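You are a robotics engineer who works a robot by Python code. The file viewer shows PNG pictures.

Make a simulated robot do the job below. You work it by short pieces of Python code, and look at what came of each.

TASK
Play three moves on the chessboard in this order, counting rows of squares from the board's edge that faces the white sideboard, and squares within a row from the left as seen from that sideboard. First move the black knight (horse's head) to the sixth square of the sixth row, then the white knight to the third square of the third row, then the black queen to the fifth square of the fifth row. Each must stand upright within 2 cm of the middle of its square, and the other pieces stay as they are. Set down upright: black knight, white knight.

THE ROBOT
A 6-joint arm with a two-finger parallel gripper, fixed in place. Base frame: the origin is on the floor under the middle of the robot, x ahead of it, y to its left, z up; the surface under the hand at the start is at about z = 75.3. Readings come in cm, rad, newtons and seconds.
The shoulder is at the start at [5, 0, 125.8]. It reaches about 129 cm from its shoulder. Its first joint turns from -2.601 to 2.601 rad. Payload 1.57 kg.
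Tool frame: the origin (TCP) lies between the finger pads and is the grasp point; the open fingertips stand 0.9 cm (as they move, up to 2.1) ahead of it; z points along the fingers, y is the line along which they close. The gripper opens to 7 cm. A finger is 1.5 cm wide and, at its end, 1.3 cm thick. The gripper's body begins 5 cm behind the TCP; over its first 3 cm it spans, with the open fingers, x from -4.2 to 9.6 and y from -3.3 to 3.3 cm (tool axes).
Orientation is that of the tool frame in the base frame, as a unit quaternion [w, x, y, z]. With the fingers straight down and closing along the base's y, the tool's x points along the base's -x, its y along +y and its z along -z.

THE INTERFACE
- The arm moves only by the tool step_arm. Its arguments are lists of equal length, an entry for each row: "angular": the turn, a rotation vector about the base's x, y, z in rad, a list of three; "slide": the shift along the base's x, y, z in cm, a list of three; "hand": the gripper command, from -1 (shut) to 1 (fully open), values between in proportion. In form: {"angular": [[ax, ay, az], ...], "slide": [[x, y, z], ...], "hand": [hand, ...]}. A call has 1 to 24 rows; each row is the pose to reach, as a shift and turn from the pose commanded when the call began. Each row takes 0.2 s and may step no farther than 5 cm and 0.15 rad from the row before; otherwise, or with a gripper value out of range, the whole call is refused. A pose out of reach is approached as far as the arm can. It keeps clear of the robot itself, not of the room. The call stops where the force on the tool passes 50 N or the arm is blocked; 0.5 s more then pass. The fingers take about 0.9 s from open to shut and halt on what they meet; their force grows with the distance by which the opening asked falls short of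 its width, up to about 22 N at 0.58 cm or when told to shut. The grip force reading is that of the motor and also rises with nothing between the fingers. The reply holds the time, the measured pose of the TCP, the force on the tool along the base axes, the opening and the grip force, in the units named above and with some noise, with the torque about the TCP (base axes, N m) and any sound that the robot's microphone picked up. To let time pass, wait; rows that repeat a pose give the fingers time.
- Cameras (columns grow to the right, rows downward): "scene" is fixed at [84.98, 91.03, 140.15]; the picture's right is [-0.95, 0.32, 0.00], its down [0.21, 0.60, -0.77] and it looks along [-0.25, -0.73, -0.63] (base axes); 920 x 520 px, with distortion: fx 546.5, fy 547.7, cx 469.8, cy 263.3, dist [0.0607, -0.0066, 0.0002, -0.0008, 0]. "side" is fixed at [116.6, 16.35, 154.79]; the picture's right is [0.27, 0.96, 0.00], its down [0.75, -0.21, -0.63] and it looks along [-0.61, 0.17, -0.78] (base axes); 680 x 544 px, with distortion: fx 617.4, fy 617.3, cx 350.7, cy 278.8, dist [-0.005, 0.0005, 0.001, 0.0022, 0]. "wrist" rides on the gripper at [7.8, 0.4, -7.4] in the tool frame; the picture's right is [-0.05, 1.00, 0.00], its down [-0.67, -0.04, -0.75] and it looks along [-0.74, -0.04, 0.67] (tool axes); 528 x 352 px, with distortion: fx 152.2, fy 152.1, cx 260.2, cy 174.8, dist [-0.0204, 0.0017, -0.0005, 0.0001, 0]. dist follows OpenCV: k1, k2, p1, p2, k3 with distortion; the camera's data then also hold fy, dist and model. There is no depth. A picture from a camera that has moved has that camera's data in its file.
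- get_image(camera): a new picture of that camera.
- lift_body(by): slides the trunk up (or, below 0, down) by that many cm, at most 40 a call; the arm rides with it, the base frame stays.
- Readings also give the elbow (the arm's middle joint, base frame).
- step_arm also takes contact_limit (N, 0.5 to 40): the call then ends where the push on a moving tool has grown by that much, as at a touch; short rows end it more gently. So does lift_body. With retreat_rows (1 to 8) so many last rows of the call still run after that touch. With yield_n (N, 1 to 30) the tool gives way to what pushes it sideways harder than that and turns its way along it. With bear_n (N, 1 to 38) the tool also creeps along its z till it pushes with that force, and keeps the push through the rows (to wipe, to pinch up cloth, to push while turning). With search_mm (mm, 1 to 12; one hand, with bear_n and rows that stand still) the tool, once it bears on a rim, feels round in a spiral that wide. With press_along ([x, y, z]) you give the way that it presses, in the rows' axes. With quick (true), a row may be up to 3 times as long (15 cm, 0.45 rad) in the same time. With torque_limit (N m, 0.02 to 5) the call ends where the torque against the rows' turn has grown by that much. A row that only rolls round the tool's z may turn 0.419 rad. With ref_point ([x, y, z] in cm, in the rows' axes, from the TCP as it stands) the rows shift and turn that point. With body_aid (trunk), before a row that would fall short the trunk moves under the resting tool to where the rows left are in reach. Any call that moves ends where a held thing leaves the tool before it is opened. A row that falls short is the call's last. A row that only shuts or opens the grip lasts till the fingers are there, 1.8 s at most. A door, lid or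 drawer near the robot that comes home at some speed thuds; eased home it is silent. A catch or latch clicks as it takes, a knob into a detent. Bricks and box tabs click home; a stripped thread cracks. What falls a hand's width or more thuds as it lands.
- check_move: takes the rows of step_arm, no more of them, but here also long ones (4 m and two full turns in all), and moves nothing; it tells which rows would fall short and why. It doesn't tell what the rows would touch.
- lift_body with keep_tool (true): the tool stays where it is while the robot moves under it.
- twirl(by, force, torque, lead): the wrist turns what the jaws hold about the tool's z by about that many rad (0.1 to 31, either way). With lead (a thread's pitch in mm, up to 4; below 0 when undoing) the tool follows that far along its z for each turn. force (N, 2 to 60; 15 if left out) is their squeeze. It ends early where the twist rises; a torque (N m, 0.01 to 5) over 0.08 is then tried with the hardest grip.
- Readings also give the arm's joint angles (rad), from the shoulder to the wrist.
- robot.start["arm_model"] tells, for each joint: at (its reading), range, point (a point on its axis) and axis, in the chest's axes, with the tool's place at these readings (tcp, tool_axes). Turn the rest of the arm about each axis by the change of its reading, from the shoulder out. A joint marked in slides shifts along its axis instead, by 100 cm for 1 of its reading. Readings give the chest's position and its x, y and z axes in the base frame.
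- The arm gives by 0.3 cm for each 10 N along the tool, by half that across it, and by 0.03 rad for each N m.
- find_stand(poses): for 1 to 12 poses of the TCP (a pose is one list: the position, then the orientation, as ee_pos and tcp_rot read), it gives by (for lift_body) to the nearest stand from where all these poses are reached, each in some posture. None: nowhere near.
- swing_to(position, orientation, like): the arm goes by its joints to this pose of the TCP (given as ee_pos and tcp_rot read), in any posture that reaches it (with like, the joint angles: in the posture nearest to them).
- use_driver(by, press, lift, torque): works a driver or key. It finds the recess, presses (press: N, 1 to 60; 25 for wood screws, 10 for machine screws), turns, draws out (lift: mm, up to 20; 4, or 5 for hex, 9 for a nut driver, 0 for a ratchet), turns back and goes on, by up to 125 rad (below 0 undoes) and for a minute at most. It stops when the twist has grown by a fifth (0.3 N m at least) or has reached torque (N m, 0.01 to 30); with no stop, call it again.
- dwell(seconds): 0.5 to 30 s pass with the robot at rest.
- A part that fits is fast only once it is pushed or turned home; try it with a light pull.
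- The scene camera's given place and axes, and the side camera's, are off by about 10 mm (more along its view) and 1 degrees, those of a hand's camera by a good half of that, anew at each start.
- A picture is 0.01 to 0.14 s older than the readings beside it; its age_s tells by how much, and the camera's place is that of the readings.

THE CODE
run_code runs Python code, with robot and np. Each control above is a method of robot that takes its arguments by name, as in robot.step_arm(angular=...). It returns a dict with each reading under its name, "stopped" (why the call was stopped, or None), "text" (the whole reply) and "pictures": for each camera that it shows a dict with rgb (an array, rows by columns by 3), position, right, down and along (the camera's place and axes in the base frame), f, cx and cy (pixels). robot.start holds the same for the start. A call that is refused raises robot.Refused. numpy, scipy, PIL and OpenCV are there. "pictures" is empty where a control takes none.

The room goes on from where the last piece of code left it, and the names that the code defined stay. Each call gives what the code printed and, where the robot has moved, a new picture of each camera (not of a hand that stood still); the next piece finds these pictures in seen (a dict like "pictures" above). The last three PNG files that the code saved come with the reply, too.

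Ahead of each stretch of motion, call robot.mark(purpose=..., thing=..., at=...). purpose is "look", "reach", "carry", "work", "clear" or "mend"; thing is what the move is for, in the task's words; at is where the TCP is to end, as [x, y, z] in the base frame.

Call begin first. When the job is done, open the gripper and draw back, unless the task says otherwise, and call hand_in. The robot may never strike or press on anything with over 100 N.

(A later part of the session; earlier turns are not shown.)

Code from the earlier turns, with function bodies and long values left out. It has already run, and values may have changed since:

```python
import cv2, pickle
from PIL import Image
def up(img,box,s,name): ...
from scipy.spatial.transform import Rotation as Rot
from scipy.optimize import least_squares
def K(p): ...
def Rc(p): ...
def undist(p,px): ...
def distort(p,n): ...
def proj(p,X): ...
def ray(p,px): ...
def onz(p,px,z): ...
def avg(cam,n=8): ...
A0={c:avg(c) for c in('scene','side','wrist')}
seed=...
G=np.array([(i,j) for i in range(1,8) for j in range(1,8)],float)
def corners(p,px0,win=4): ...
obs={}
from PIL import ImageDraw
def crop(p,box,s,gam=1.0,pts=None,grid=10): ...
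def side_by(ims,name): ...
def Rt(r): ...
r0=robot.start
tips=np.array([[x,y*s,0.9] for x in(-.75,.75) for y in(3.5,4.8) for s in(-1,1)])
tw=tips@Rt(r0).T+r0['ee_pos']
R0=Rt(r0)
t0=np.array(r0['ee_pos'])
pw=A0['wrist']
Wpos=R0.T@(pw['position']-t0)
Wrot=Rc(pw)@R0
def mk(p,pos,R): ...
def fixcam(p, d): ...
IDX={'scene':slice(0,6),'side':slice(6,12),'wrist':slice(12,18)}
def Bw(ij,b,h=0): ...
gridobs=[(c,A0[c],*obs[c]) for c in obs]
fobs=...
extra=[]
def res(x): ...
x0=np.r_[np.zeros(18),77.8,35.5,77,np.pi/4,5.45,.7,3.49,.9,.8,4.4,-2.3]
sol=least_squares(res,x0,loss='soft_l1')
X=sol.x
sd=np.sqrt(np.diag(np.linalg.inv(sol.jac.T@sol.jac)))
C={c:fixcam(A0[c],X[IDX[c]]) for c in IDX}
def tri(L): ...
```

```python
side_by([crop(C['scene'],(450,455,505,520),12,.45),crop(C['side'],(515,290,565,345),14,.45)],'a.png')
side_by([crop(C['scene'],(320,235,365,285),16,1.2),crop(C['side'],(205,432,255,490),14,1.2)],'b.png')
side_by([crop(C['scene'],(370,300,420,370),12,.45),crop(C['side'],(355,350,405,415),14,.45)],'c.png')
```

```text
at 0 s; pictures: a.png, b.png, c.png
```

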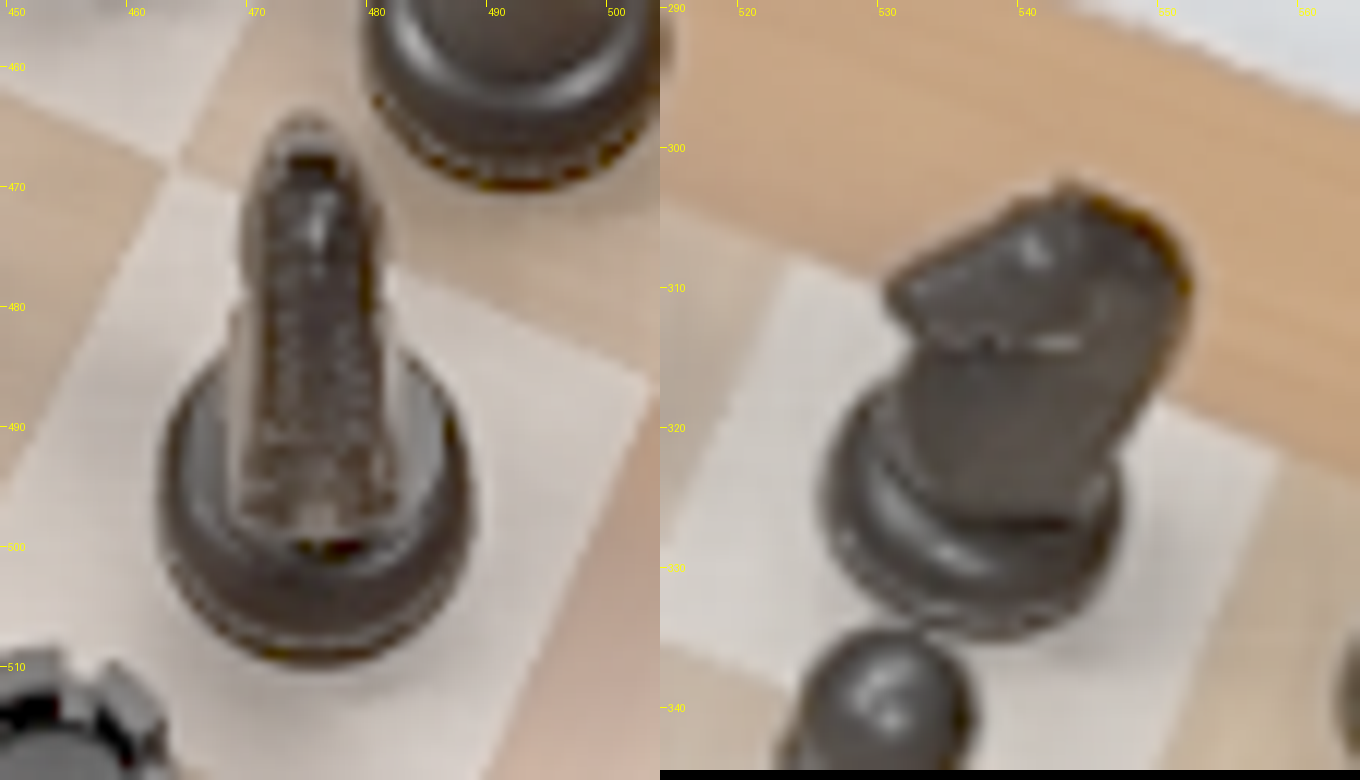

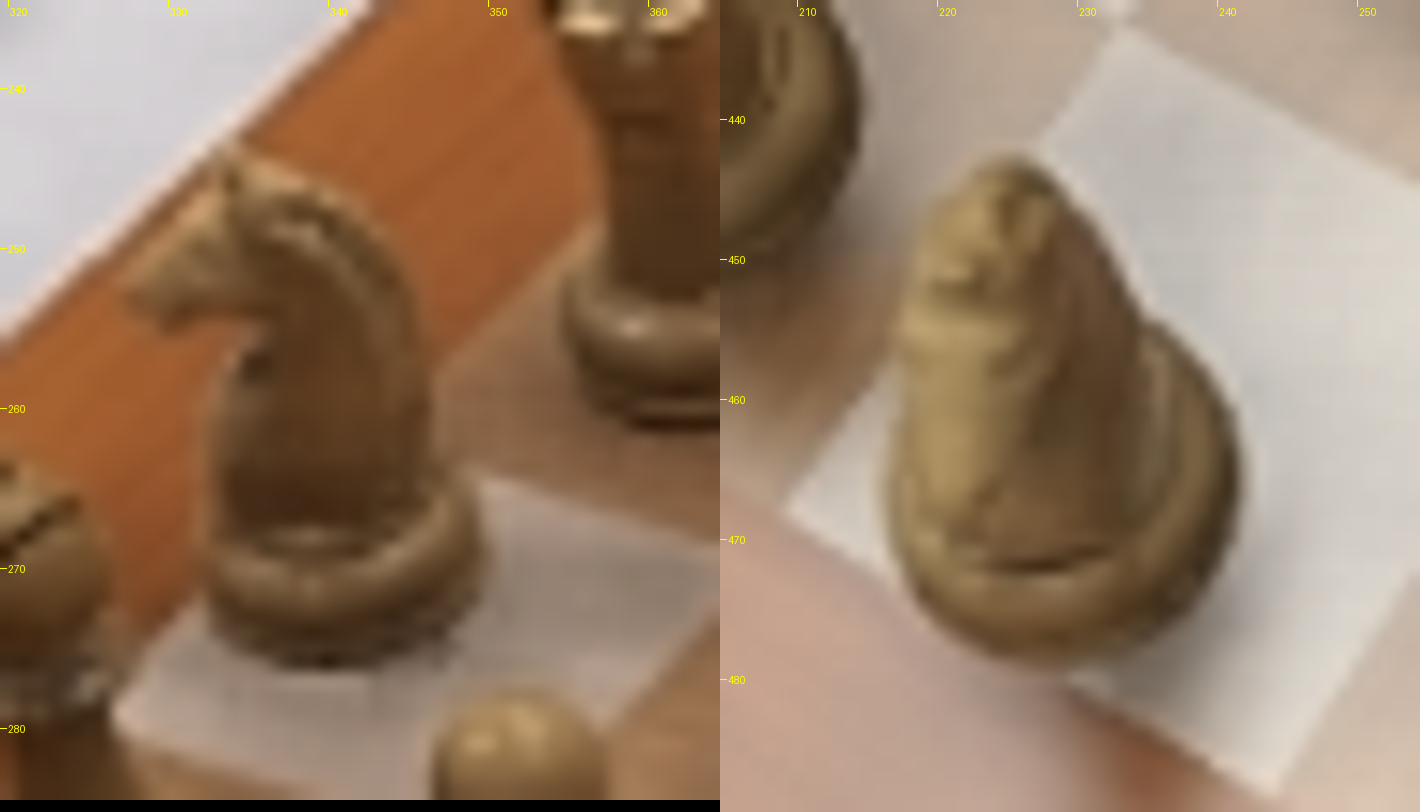

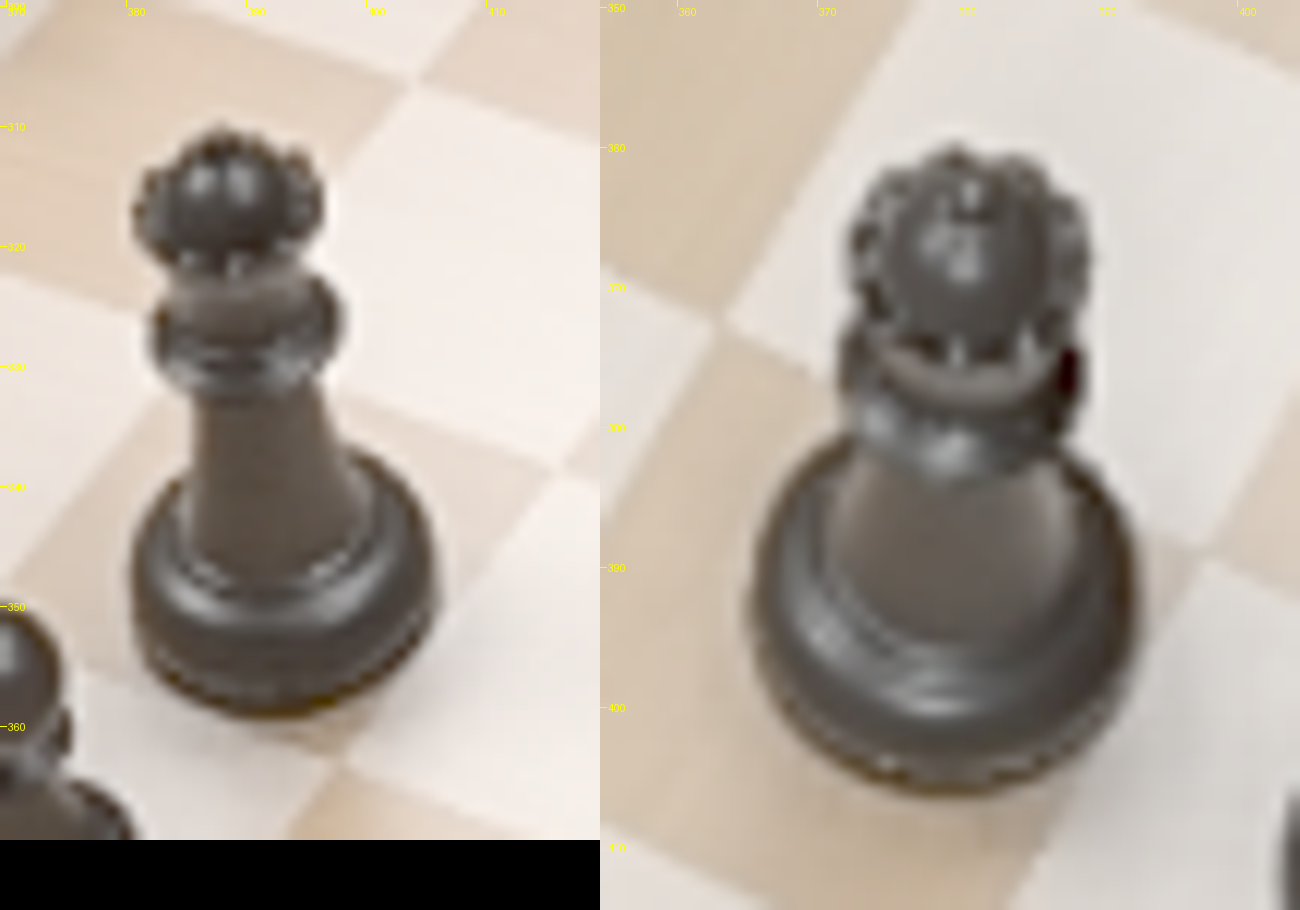

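```python
extra.append(lambda x:[(x[22]-5.5)/0.01,(x[20]-76.8)/0.2])
sol=least_squares(res,X,loss='soft_l1'); X=sol.x; B=X[18:23]; print(B)
C={c:fixcam(A0[c],X[IDX[c]]) for c in IDX}
def toB(P):
    P=np.array(P,float); c,s=np.cos(B[3]),np.sin(B[3]); d=P[:2]-B[:2]
    return np.array([4+(c*d[0]+s*d[1])/B[4],4+(-s*d[0]+c*d[1])/B[4],P[2]-B[2]])
def T(n,a,b):
    x,e=tri([(C['scene'],np.array(a,float)),(C['side'],np.array(b,float))]); print(n,x,toB(x),e); return x
T('bN base',(475.8,495.5),(536.8,324.8))
T('bN ear',(475.3,467),(543.7,302.3))
T('bN nose',(475.2,465.5),(530.7,310.3))
T('bN mane',(475.8,481),(552.3,310))
T('bN backfoot',(476,499),(545,325))
T('wN base',(340.8,268.5),(229,466))
T('wN ear',(333.6,244.2),(221.5,450.5))
T('wN nose',(327.5,252.5),(220.5,466.5))
T('wN mane',(342,248.5),(225.5,443.5))
T('Q base',(393.3,347.8),(379.2,392.5))
T('Q top',(388.2,311.5),(380.9,363.7))
T('Q crown',(388.5,316.3),(380.8,367.8))
T('Q collar',(390,326.3),(380.4,376))
sa=lambda p:(np.array(p)+.5)/3-.5+[100,190]; sb=lambda p:(np.array(p)+.5)/3-.5+[100,180]
for n,a,b in [('bK top',(1230,570),(1135,248)),('bBf8 top',(1182,710),(1231,320)),('bB base',(1179,800),(1208,397)),('bRh8 top',(1062,980),(1453,424)),('g7 head',(998,812),(1294,483)),('f7 head',(1065,709),(1187,430)),('h7 head',(933,939),(1411,525)),
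 ('wRa1 top',(780,130),(287,730)),('wBc1 top',(659,222),(513,838)),('wQ top',(596,263),(629,880)),('a2 head',(868,168),(363,634)),('b2 head',(818,222),(470,687)),('c2 head',(757,281),(577,747)),('d2 head',(698,344),(691,803)),('e4 head',(807,498),(948,657))]:
    T(n,sa(a),sb(b))
for n,c,w,P in [('bN base','scene',26.5,(74,59,77.5)),('bN head','scene',11.5,(74,59,81.5)),('bN low','scene',14,(74,59,79)),('Q crown','side',17,(78,31,84)),('Q collar','side',17.7,(78,31,82)),('Q base','side',28,(78,31,77.5))]:
    print(n,w/C[c]['f']*((np.array(P)-C[c]['position'])@C[c]['along']))
```

```text
[77.9   35.413 76.707  0.787  5.499]
bN base [73.796 58.883 77.2  ] [6.497 7.541 0.493] [array([ 0.1, -0.1]), array([0.1, 0.1])]
bN ear [73.687 58.581 82.865] [6.444 7.517 6.158] [array([ 0.3, -0.3]), array([0.2, 0.2])]
bN nose [73.247 57.264 80.824] [6.218 7.404 4.117] [array([ 0.2, -0.3]), array([0.2, 0.2])]
bN mane [74.285 59.728 81.752] [6.668 7.587 5.045] [array([-1.7,  1.8]), array([-1.2, -1.5])]
bN backfoot [74.24  59.69  77.781] [6.658 7.588 1.075] [array([-1.4,  1.4]), array([-0.9, -1.2])]
wN base [82.502 10.845 77.309] [1.426 0.254 0.603] [array([-0.1,  0.1]), array([-0.1, -0.2])]
wN ear [82.794 10.782 82.873] [1.455 0.208 6.166] [array([ 0., -0.]), array([0. , 0.1])]
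wN nose [84.022 10.197 81.019] [ 1.537 -0.026  4.312] [array([ 0.4, -0.4]), array([0.4, 0.7])]
wN mane [81.59  11.309 81.972] [1.368 0.43  5.266] [array([-0.,  0.]), array([-0. , -0.1])]
Q base [77.89  32.653 77.219] [3.643 3.647 0.512] [array([-0.1,  0.1]), array([-0.1, -0.1])]
Q top [77.834 32.633 84.928] [3.633 3.652 8.221] [array([-0.1,  0.1]), array([-0. , -0.1])]
Q crown [77.894 32.637 83.979] [3.642 3.644 7.273] [array([-0.1,  0. ]), array([-0. , -0.1])]
Q collar [77.912 32.641 81.895] [3.644 3.643 5.188] [array([-0.2,  0.2]), array([-0.1, -0.2])]
bK top [66.465 50.961 86.165] [4.535 7.469 9.458] [array([-0.2,  0.2]), array([-0.1, -0.2])]
bBf8 top [70.062 54.84  83.566] [5.497 7.503 6.86 ] [array([-0.2,  0.2]), array([-0.1, -0.2])]
bB base [70.145 54.888 77.262] [5.514 7.499 0.555] [array([-0.3,  0.3]), array([-0.2, -0.3])]
bRh8 top [77.754 62.816 82.276] [7.512 7.536 5.569] [array([-0.6,  0.6]), array([-0.4, -0.5])]
g7 head [77.902 54.93  80.784] [6.515 6.505 4.077] [array([-0.3,  0.3]), array([-0.2, -0.3])]
f7 head [73.878 51.373 80.848] [5.54  6.567 4.142] [array([ 0.3, -0.3]), array([0.2, 0.3])]
h7 head [81.559 59.027 80.84 ] [7.512 6.56  4.134] [array([-0.1,  0.1]), array([-0.1, -0.1])]
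wRa1 top [77.889  8.097 82.17 ] [0.479 0.495 5.463] [array([-0.1,  0.1]), array([-0.1, -0.2])]
wBc1 top [85.806 16.301 83.587] [2.553 0.528 6.881] [array([-0.,  0.]), array([-0., -0.])]
wQ top [89.258 20.26  84.874] [3.506 0.591 8.167] [array([ 0.1, -0. ]), array([0. , 0.1])]
a2 head [73.485 11.764 80.756] [0.387 1.533 4.05 ] [array([-0.1,  0.1]), array([-0.1, -0.2])]
b2 head [77.343 15.834 80.781] [1.406 1.558 4.074] [array([-0.2,  0.2]), array([-0.2, -0.4])]
c2 head [81.452 19.697 80.786] [2.431 1.525 4.079] [array([ 0.1, -0.1]), array([0.1, 0.1])]
d2 head [85.231 23.692 80.827] [3.431 1.551 4.12 ] [array([ 0., -0.]), array([0., 0.])]
e4 head [81.915 36.255 80.882] [4.624 3.591 4.175] [array([-0.1,  0.1]), array([-0.1, -0.1])]
bN base 3.1840442434815155
bN head 1.3284777331493332
bN low 1.657814328547099
Q crown 2.209478360188877
Q collar 2.3454034249911113
Q base 3.870221930922672
at 0 s; pictures: none, as the robot has not moved
```

```python
ZB=B[2]
cmd={'p':np.array(r0['ee_pos'],float),'yaw':0.0,'h':1.0}
def hw(w): return w/3.5-1
def quat(yaw):
    q=(Rot.from_euler('z',yaw)*Rot.from_matrix(R0)).as_quat(); return [q[3],q[0],q[1],q[2]]
def plan(way,yaw=None,h=None,n=None,vmax=3.5,rad=3.0,yawspan=(0,1),hspan=(0,1)):
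    pts=[cmd['p']]+[np.array(w,float) for w in way]
    dense=[pts[0]]
    for a,b,c in zip(pts[:-2],pts[1:-1],pts[2:]):
        r1=min(rad,np.linalg.norm(b-a)*.5); r2=min(rad,np.linalg.norm(c-b)*.5)
        s=b+(a-b)/np.linalg.norm(a-b)*r1; e=b+(c-b)/np.linalg.norm(c-b)*r2
        for t in np.linspace(0,1,15): dense.append((1-t)**2*s+2*t*(1-t)*b+t*t*e)
    dense.append(pts[-1]); dense=np.array(dense)
    S=np.r_[0,np.cumsum(np.linalg.norm(np.diff(dense,axis=0),axis=1))]
    dy=0 if yaw is None else yaw-cmd['yaw']; h=cmd['h'] if h is None else h
    if n is None: n=int(max(3,np.ceil(1.5*S[-1]/vmax),np.ceil(1.5*abs(dy)/0.135/(yawspan[1]-yawspan[0]))))
    t=np.arange(1,n+1)/n; u=3*t*t-2*t**3
    Pp=np.c_[[np.interp(u*S[-1],S,dense[:,k]) for k in range(3)]].T
    uy=np.clip((u-yawspan[0])/(yawspan[1]-yawspan[0]),0,1); uh=np.clip((u-hspan[0])/(hspan[1]-hspan[0]),0,1)
    return dict(angular=[[0,0,float(dy*a)] for a in uy],slide=(Pp-cmd['p']).tolist(),hand=[float(cmd['h']+(h-cmd['h'])*a) for a in uh])
def show(r): print({k:r.get(k) for k in('stopped','time','ee_pos','tcp_rot','contact_force','wrist_torque','gripper_width','grip_force')})
def go(rows,**kw):
    global last
    r=robot.step_arm(**rows,**kw); last=r
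    if r['stopped']: print('STOP',r['text']); cmd['p']=np.array(r['ee_pos'],float)
    else: cmd['p']=cmd['p']+rows['slide'][-1]; cmd['yaw']+=rows['angular'][-1][2]
    cmd['h']=rows['hand'][-1]; show(r)
    if 'sound' in r['text']: print(r['text'])
    return r
bN=np.array([73.80,58.88]); yawB=np.radians(71.3)
rows=plan([[*bN,90.0]],yaw=yawB,h=hw(3.8))
print(len(rows['hand'])); print(robot.check_move(**rows)['text'])
sq=lambda i,j:Bw([(i-.5,j-.5)],B)[0]
print(sq(6,6),sq(3,3),sq(5,5))
yawW=np.radians(-24.6)
print(robot.find_stand(poses=[[*bN,81.5,*quat(yawB)],[*sq(6,6)[:2],81.5,*quat(yawB)],[82.5,10.85,81.5,*quat(yawW)],[*sq(3,3)[:2],81.5,*quat(yawW)],[77.9,32.6,83.4,*quat(yawW)]])['text'])
```

```text
16
would fall short: row 2, 3, 4, 5, 6, 7, 8, 9, 10, 11, 12, 13, 14, 15, 16 (row 2: the arm can't take that pose from this posture; short by 1.2 cm and 0.035 rad; no clear posture reaches the last pose from here; with body_aid the robot looks for a place from which the rows are in reach)
[77.878 47.078 76.707] [77.921 23.749 76.707] [77.892 39.301 76.707]
by: None
at 0 s; pictures: scene, wrist, side
```

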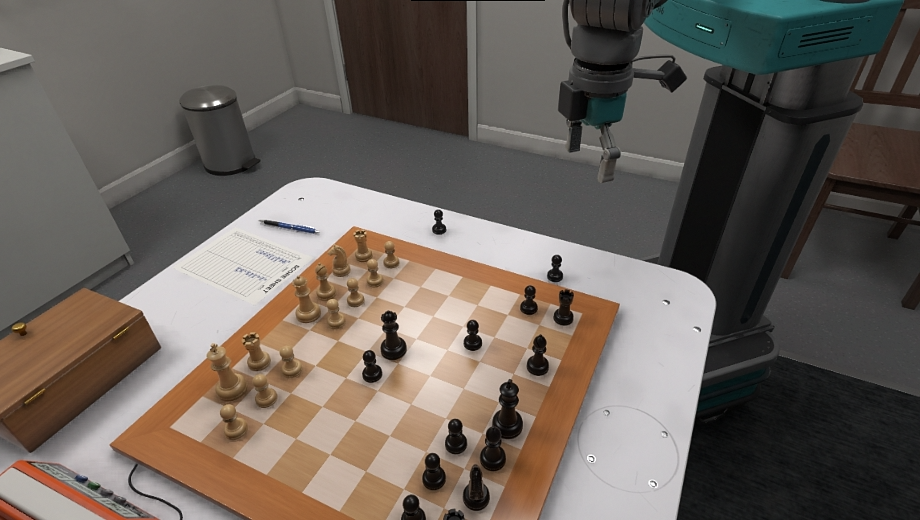

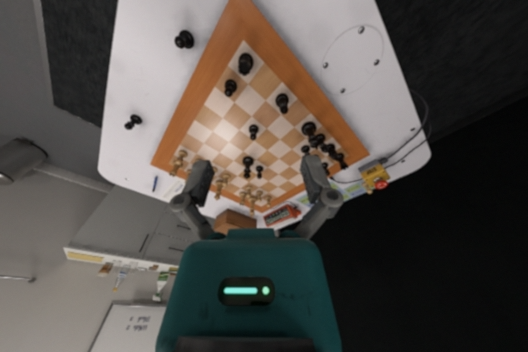

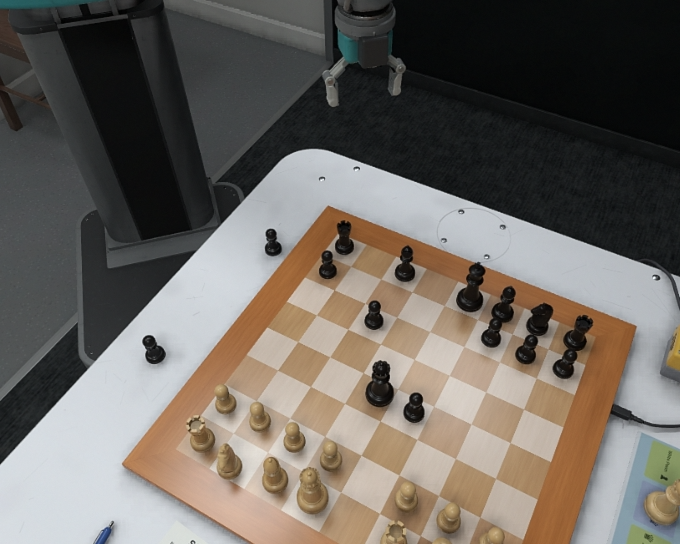

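```python
def cm(sl,an=(0,0,0)):
    print(sl,an,robot.check_move(slide=[list(map(float,sl))],angular=[list(map(float,an))],hand=[cmd['h']])['text'])
for sl in [(0,0,-1),(0,0,-3),(0,0,-5),(0,0,-10),(0,0,-26),(0,0,5),(22.5,20.8,0),(22.5,20.8,-17.5),(5,0,0)]: cm(sl)
for a in(.1,.5,1.24,-.5,-1.9): cm((0,0,0),(0,0,a))
print(rows['slide'][:3],rows['angular'][:3])
for ps in [[*bN,81.5,*quat(yawB)],[*bN,81.5,*quat(0)],[*bN,90,*quat(yawB)],[82.5,10.85,81.5,*quat(yawW)],[77.9,32.6,83.4,*quat(yawW)]]:
    print(np.array(ps),robot.find_stand(poses=[list(map(float,ps))])['text'])
```

```text
(0, 0, -1) (0, 0, 0) would fall short: row 1 (row 1: the arm can't take that pose from this posture; short by 1.0 cm and 0.0 rad; no clear posture reaches the last pose from here; with body_aid the robot looks for a place from which the rows are in reach)
(0, 0, -3) (0, 0, 0) would fall short: row 1 (row 1: the arm can't take that pose from this posture; short by 3.0 cm and 0.0 rad; no clear posture reaches the last pose from here; with body_aid the robot looks for a place from which the rows are in reach)
(0, 0, -5) (0, 0, 0) would fall short: row 1 (row 1: the arm can't take that pose from this posture; short by 5.0 cm and 0.0 rad; the last pose is in reach with the trunk moved by -5.0 cm; with body_aid the robot looks for a place from which the rows are in reach)
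(0, 0, -10) (0, 0, 0) would fall short: row 1 (row 1: the arm can't take that pose from this posture; short by 10.0 cm and 0.0 rad; the last pose is in reach with the trunk moved by -10.0 cm; with body_aid the robot looks for a place from which the rows are in reach)
(0, 0, -26) (0, 0, 0) would fall short: row 1 (row 1: the arm can't take that pose from this posture; short by 26.0 cm and 0.0 rad; no clear posture reaches the last pose from here; with body_aid the robot looks for a place from which the rows are in reach)
(0, 0, 5) (0, 0, 0) would fall short: row 1 (row 1: the arm can't take that pose from this posture; short by 5.0 cm and 0.0 rad; the last pose is in reach with the trunk moved by 5.0 cm; with body_aid the robot looks for a place from which the rows are in reach)
(22.5, 20.8, 0) (0, 0, 0) every row is in reach
(22.5, 20.8, -17.5) (0, 0, 0) would fall short: row 1 (row 1: the arm can't take that pose from this posture; short by 35.1 cm and 0.0 rad; no clear posture reaches the last pose from here; with body_aid the robot looks for a place from which the rows are in reach)
(5, 0, 0) (0, 0, 0) every row is in reach
(0, 0, 0) (0, 0, 0.1) every row is in reach
(0, 0, 0) (0, 0, 0.5) every row is in reach
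(0, 0, 0) (0, 0, 1.24) every row is in reach
(0, 0, 0) (0, 0, -0.5) every row is in reach
(0, 0, 0) (0, 0, -1.9) every row is in reach
[[0.252573242187502, 0.2340429687500034, -0.19608398437499375], [0.9663671874999977, 0.8954687499999991, -0.7502343750000051], [2.0754931640625003, 1.9232226562499974, -1.6112988281250011]] [[0, 0, 0.013975417189187015], [0, 0, 0.05347116141949815], [0, 0, 0.11484147168505851]]
[73.8   58.88  81.5    0.    -0.583  0.813  0.   ] by: None
[73.8  58.88 81.5   0.    0.    1.    0.  ] by: None
[73.8   58.88  90.     0.    -0.583  0.813  0.   ] by: None
[82.5   10.85  81.5    0.     0.213  0.977  0.   ] by: None
[77.9   32.6   83.4    0.     0.213  0.977  0.   ] by: None
at 0 s; pictures: scene, wrist, side
```

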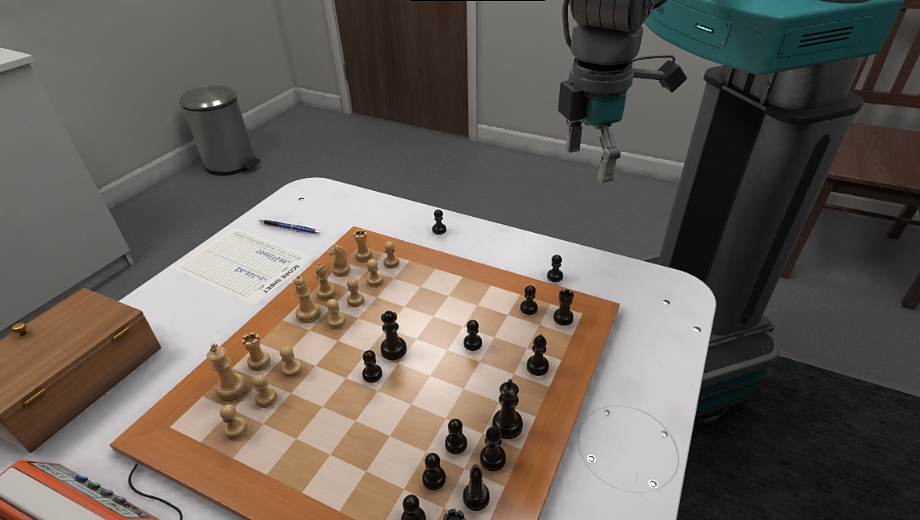

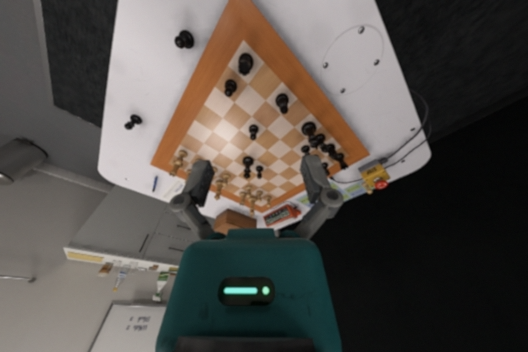

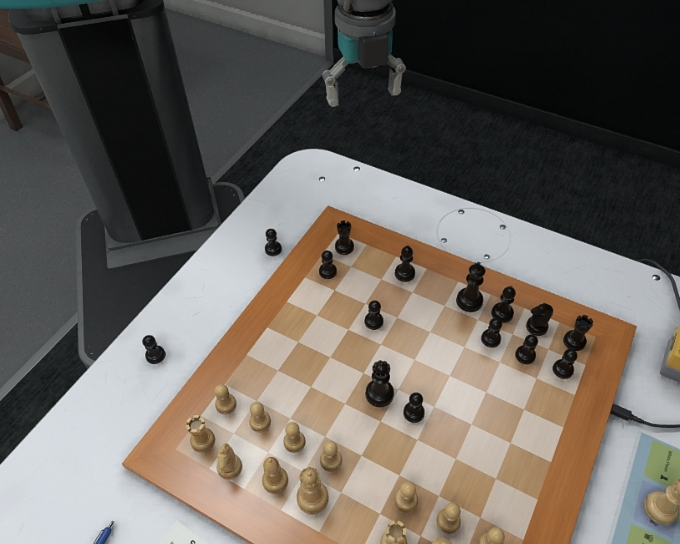

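```python
def lift(by,**kw):
    global last
    r=robot.lift_body(by=float(by),**kw); last=r
    cmd['p'][2]=r['ee_pos'][2]; show(r)
    if r['stopped'] or 'sound' in r['text']: print(r['text'])
    return r
def flat(xy,**kw): return plan([[xy[0],xy[1],cmd['p'][2]]],**kw)
rows=flat(bN,yaw=yawB,h=hw(3.8))
t=robot.check_move(**rows)['text']; print(t)
if t.startswith('every'):
    robot.mark(purpose='reach',thing='black knight',at=[73.8,58.88,81.6])
    r1=go(rows)
    if not r1['stopped']:
        r2=lift(88.0-r1['ee_pos'][2]); print(r2['text'])
        A2={c:avg(c,5) for c in('scene','side','wrist')}
```

```text
every row is in reach
{'stopped': None, 'time': 3.1, 'ee_pos': [73.76, 58.91, 107.42], 'tcp_rot': [0.001, -0.583, 0.812, 0.001], 'contact_force': [-0.5, -0.8, 0.3], 'wrist_torque': [-0.02, -0.02, 0.01], 'gripper_width': 3.81, 'grip_force': 0.0}
{'stopped': None, 'time': 5.7, 'ee_pos': [73.71, 58.93, 87.79], 'tcp_rot': [0.002, -0.582, 0.813, 0.001], 'contact_force': [-0.1, -0.2, 0.6], 'wrist_torque': [-0.02, -0.02, -0.01], 'gripper_width': 3.81, 'grip_force': 0.0}
time: 5.7
ee_pos: [73.71, 58.93, 87.79]
tcp_rot: [0.002, -0.582, 0.813, 0.001]
contact_force: [-0.1, -0.2, 0.6]
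wrist_torque: [-0.02, -0.02, -0.01]
gripper_width: 3.81
grip_force: 0.0
joint angles: [-0.707, 0.0, 0.213, 0.213, 0.002, -1.567, -0.534]
elbow: [65.94, 52.23, 106.34]
trunk travel left (down, up): [-55.9, 41.1]
chest position: [0.02, -0.03, 106.57]
chest axes: [[1.0, 0.0003, -0.0001], [-0.0003, 1.0, -0.0001], [0.0001, 0.0001, 1.0]]
at 6 s; pictures: scene, wrist, side
```

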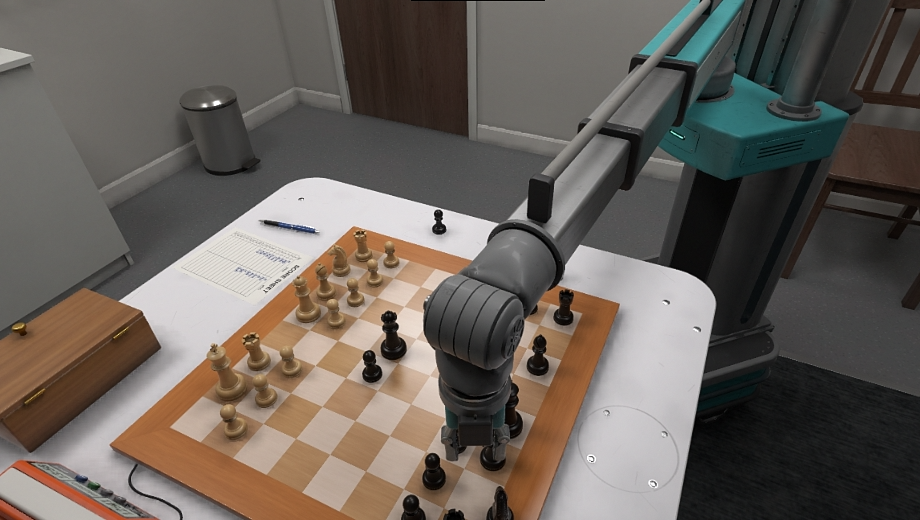

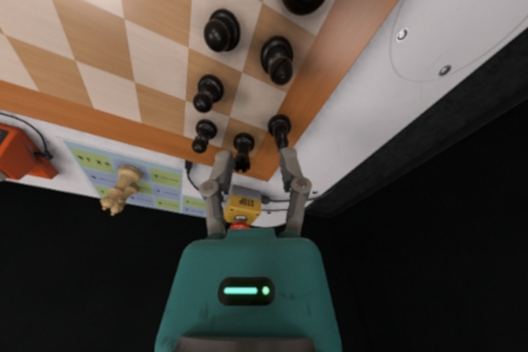

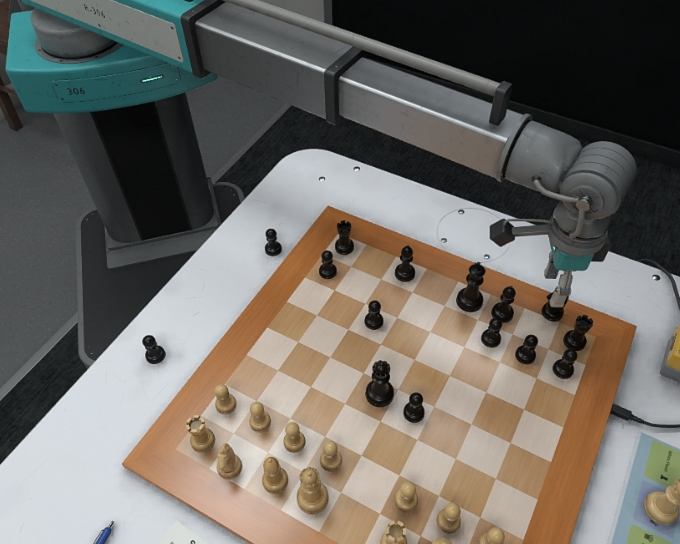

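```python
A2={c:avg(c,6) for c in('scene','side','wrist')}
C2={c:fixcam(A2[c],X[IDX[c]]) for c in IDX}
G9=np.array([(i,j) for i in range(9) for j in range(9)],float)
crop(C2['scene'],(410,400,540,520),9,.5).save('a.png')
crop(C2['side'],(500,235,610,355),9,.5).save('b.png')
crop(C2['wrist'],(100,0,380,230),5,.6,proj(C2['wrist'],Bw(G9[G9[:,0]>3],B))).save('c.png')
```

```text
at 6 s; pictures: a.png, b.png, c.png
```

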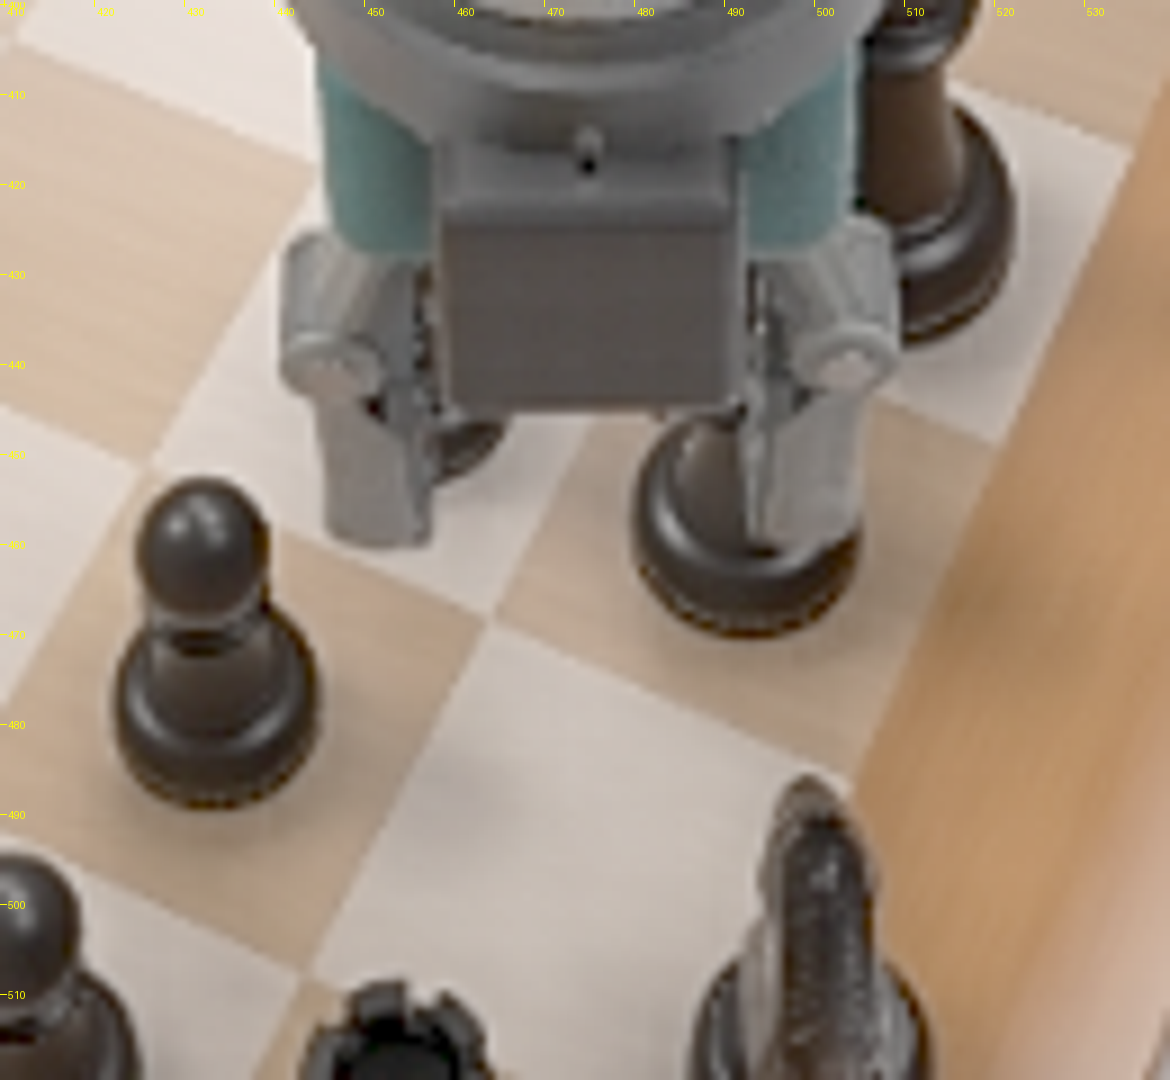

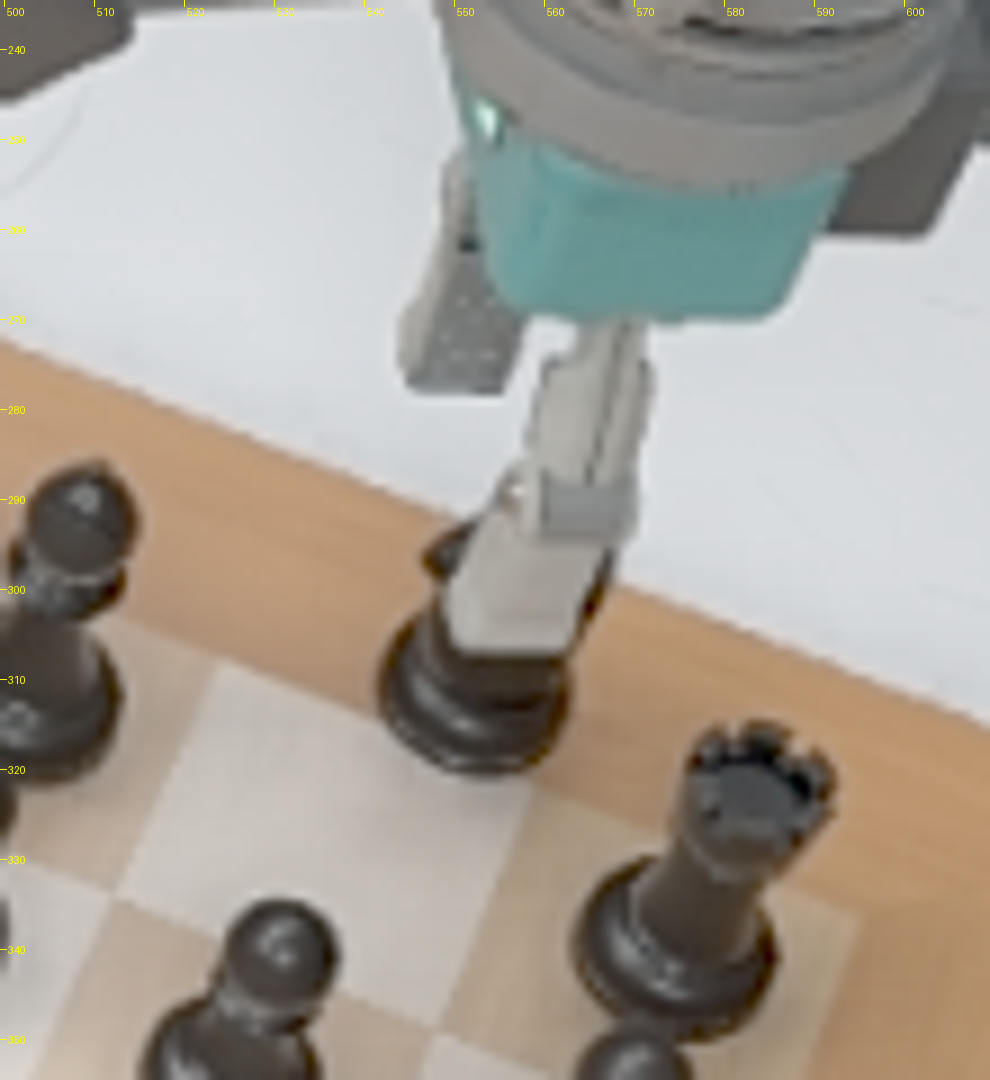

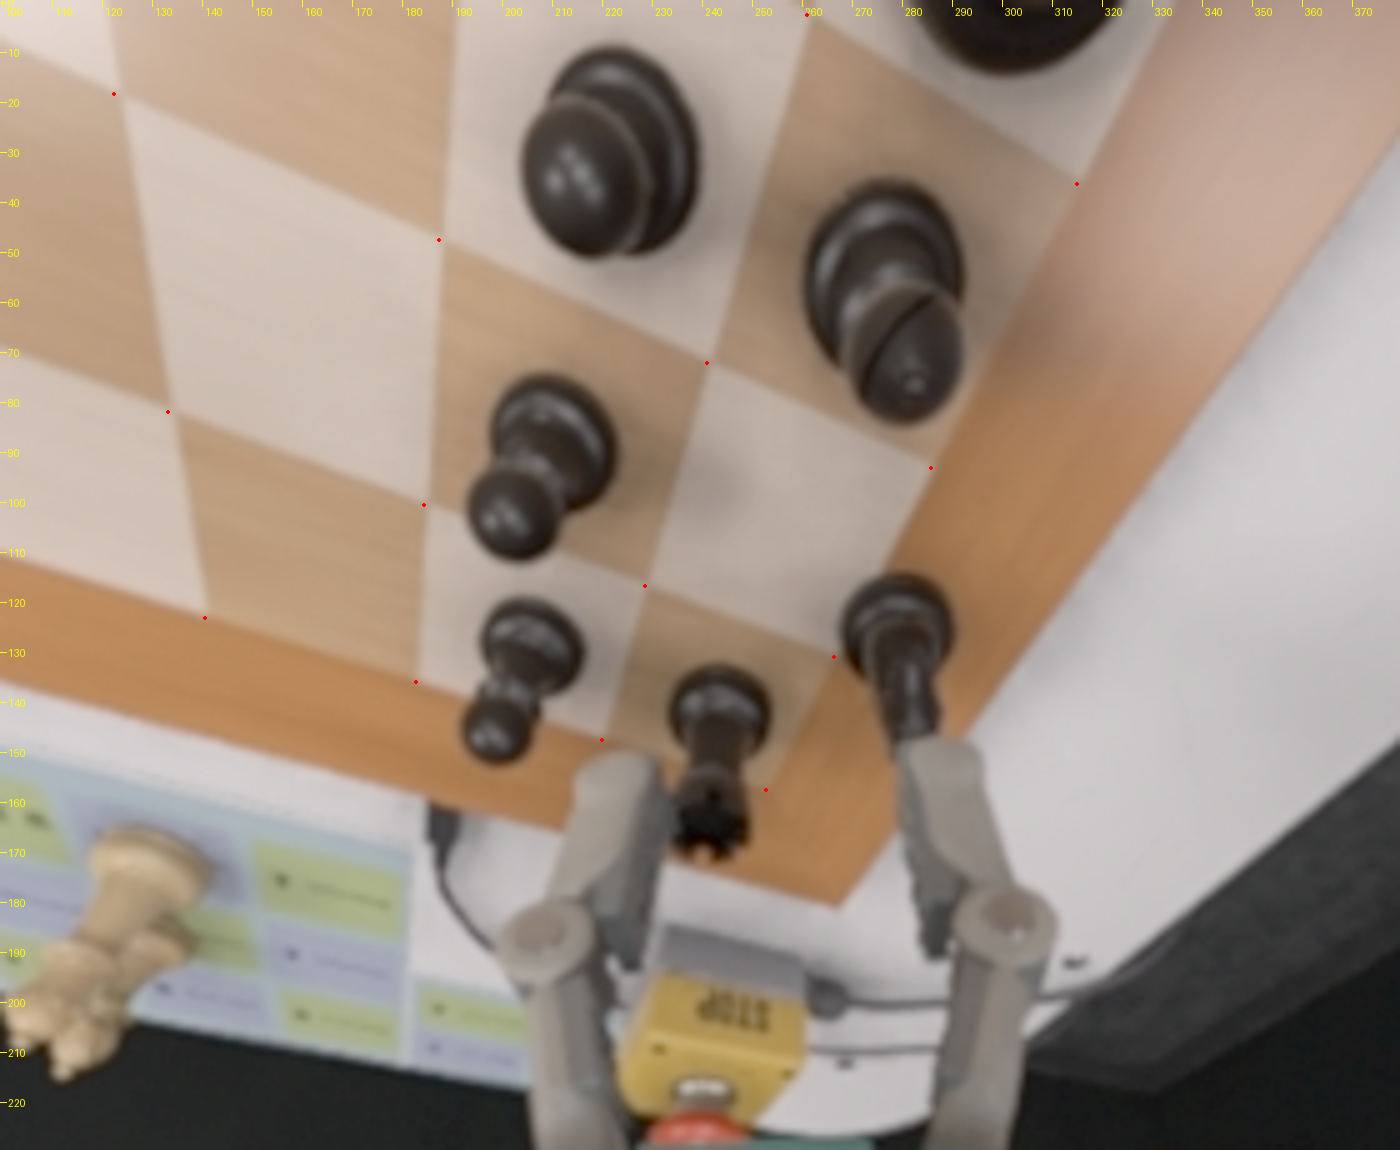

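```python
def addgrid(p,c='wrist',tol=2.5,win=4):
    pr=proj(fixcam(p,X[IDX[c]]),Bw(G,B)); q,ok=corners(p,pr,win)
    cc=(Bw(G,B)-p['position'])@Rc(p).T
    e=np.linalg.norm(q-pr,axis=1); ok&=(e<tol)&(e>1e-4)&(cc[:,2]>3)
    # reject corners with dark things nearby
    for k in np.where(ok)[0]:
        x,y=np.round(q[k]).astype(int); w=p['rgb'][y-win-1:y+win+2,x-win-1:x+win+2,0].astype(float)
        if w.min()<0.78*w.max(): ok[k]=False
    print(G[ok].tolist(),(q-pr)[ok].round(1).tolist())
    if ok.sum(): gridobs.append((c,p,G[ok],q[ok]))
def refit():
    global X,B,C,sol
    sol=least_squares(res,X,loss='soft_l1'); X=sol.x; B=X[18:23]; print(B,sol.cost,X[12:18])
    C={c:fixcam(A0[c],X[IDX[c]]) for c in IDX}
addgrid(A2['wrist'])
R2=Rt(r2);t2=np.array(r2['ee_pos'])
refit()
C2={c:fixcam(A2[c],X[IDX[c]]) for c in IDX}
print('base',tri([(C2['side'],(552.1,310.6)),(C2['wrist'],(278.9,125.3)),(C2['scene'],(499.7,517.5))]))
print('nose',tri([(C2['side'],(546.6,296.6)),(C2['scene'],(499.1,487.3))]))
print('ear',onz(C2['scene'],(500.8,490.3),82.87))
tp=tri([(C2['side'],(555.3,278.2)),(C2['scene'],(492.7,460.3))]);print('tip',tp,R2.T@(tp[0]-t2))
tp=tri([(C2['side'],(544.8,278.0)),(C2['wrist'],(279,147.5))]);print('tip',tp,R2.T@(tp[0]-t2))
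print(R2.T@(onz(C2['scene'],(457.3,460.3),tp[0][2])[0]-t2),R2.T@(onz(C2['wrist'],(231,150.5),tp[0][2])[0]-t2))
for c in('scene','side'):
    d=np.abs(A2[c]['rgb'].astype(int)-A0[c]['rgb']).max(2); Image.fromarray(np.clip(d*4,0,255).astype(np.uint8)).save(c+'_d.png')
```

```text
[[6.0, 5.0], [6.0, 6.0], [7.0, 4.0], [7.0, 5.0], [7.0, 6.0]] [[1.2, -0.2], [1.0, -0.0], [1.3, -0.3], [1.0, -0.3], [0.8, -0.3]]
[77.858 35.432 76.686  0.789  5.497] 40.14347923341781 [ 0.361 -0.101 -0.686 -0.001  0.003 -0.002]
base (array([72.009, 62.248, 77.17 ]), [array([-0.4,  0.3]), array([0.2, 0.5]), array([-0., -0.])])
nose (array([71.518, 60.675, 80.759]), [array([0.1, 0.1]), array([ 0.1, -0.1])])
ear [[71.942 62.121 82.87 ]]
tip (array([72.182, 60.269, 86.054]), [array([0.2, 0.3]), array([ 0.3, -0.3])]) [-0.768  1.879  1.738]
tip (array([71.736, 58.796, 86.107]), [array([-0.2,  0.2]), array([0.2, 0.4])]) [0.77  1.827 1.679]
[-0.78  -1.992  1.688] [ 0.724 -2.052  1.682]
at 6 s; pictures: scene_d.png, side_d.png
```

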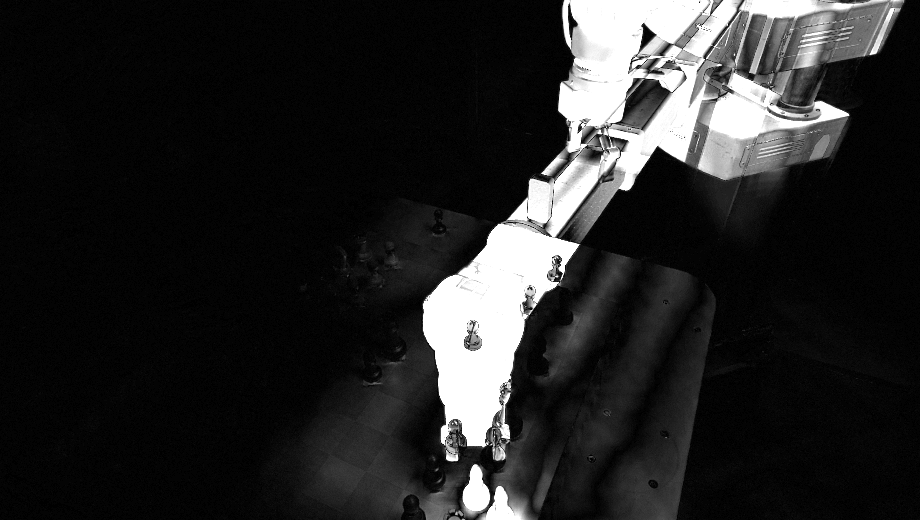

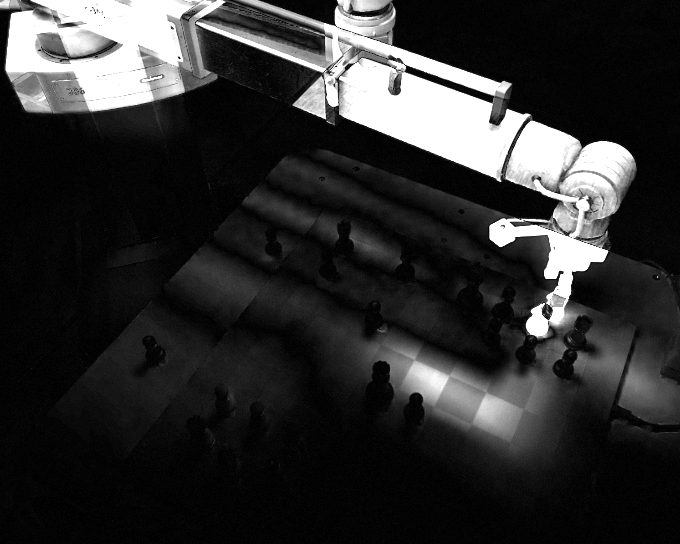

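```python
bN=np.array([71.97,62.27])
robot.mark(purpose='reach',thing='black knight',at=[*bN,81.5])
r=go(flat(bN,n=4))
r3=lift(81.55-r['ee_pos'][2],contact_limit=5)
A3={c:avg(c,4) for c in('scene','side','wrist')}
C3={c:fixcam(A3[c],X[IDX[c]]) for c in IDX}
crop(C3['wrist'],(180,70,340,240),6,.55).save('a.png')
crop(C3['side'],(510,235,620,355),8,.55).save('b.png')
```

```text
{'stopped': None, 'time': 6.9, 'ee_pos': [71.88, 62.18, 88.1], 'tcp_rot': [0.001, -0.582, 0.813, 0.001], 'contact_force': [-0.3, 0.9, -0.7], 'wrist_torque': [0.0, -0.02, 0.0], 'gripper_width': 3.81, 'grip_force': 0.0}
{'stopped': None, 'time': 11.4, 'ee_pos': [71.88, 62.23, 81.45], 'tcp_rot': [0.002, -0.582, 0.813, 0.001], 'contact_force': [0.6, 0.1, -1.0], 'wrist_torque': [-0.01, 0.04, -0.01], 'gripper_width': 3.81, 'grip_force': 0.0}
at 11 s; pictures: scene, wrist, side, a.png, b.png
```

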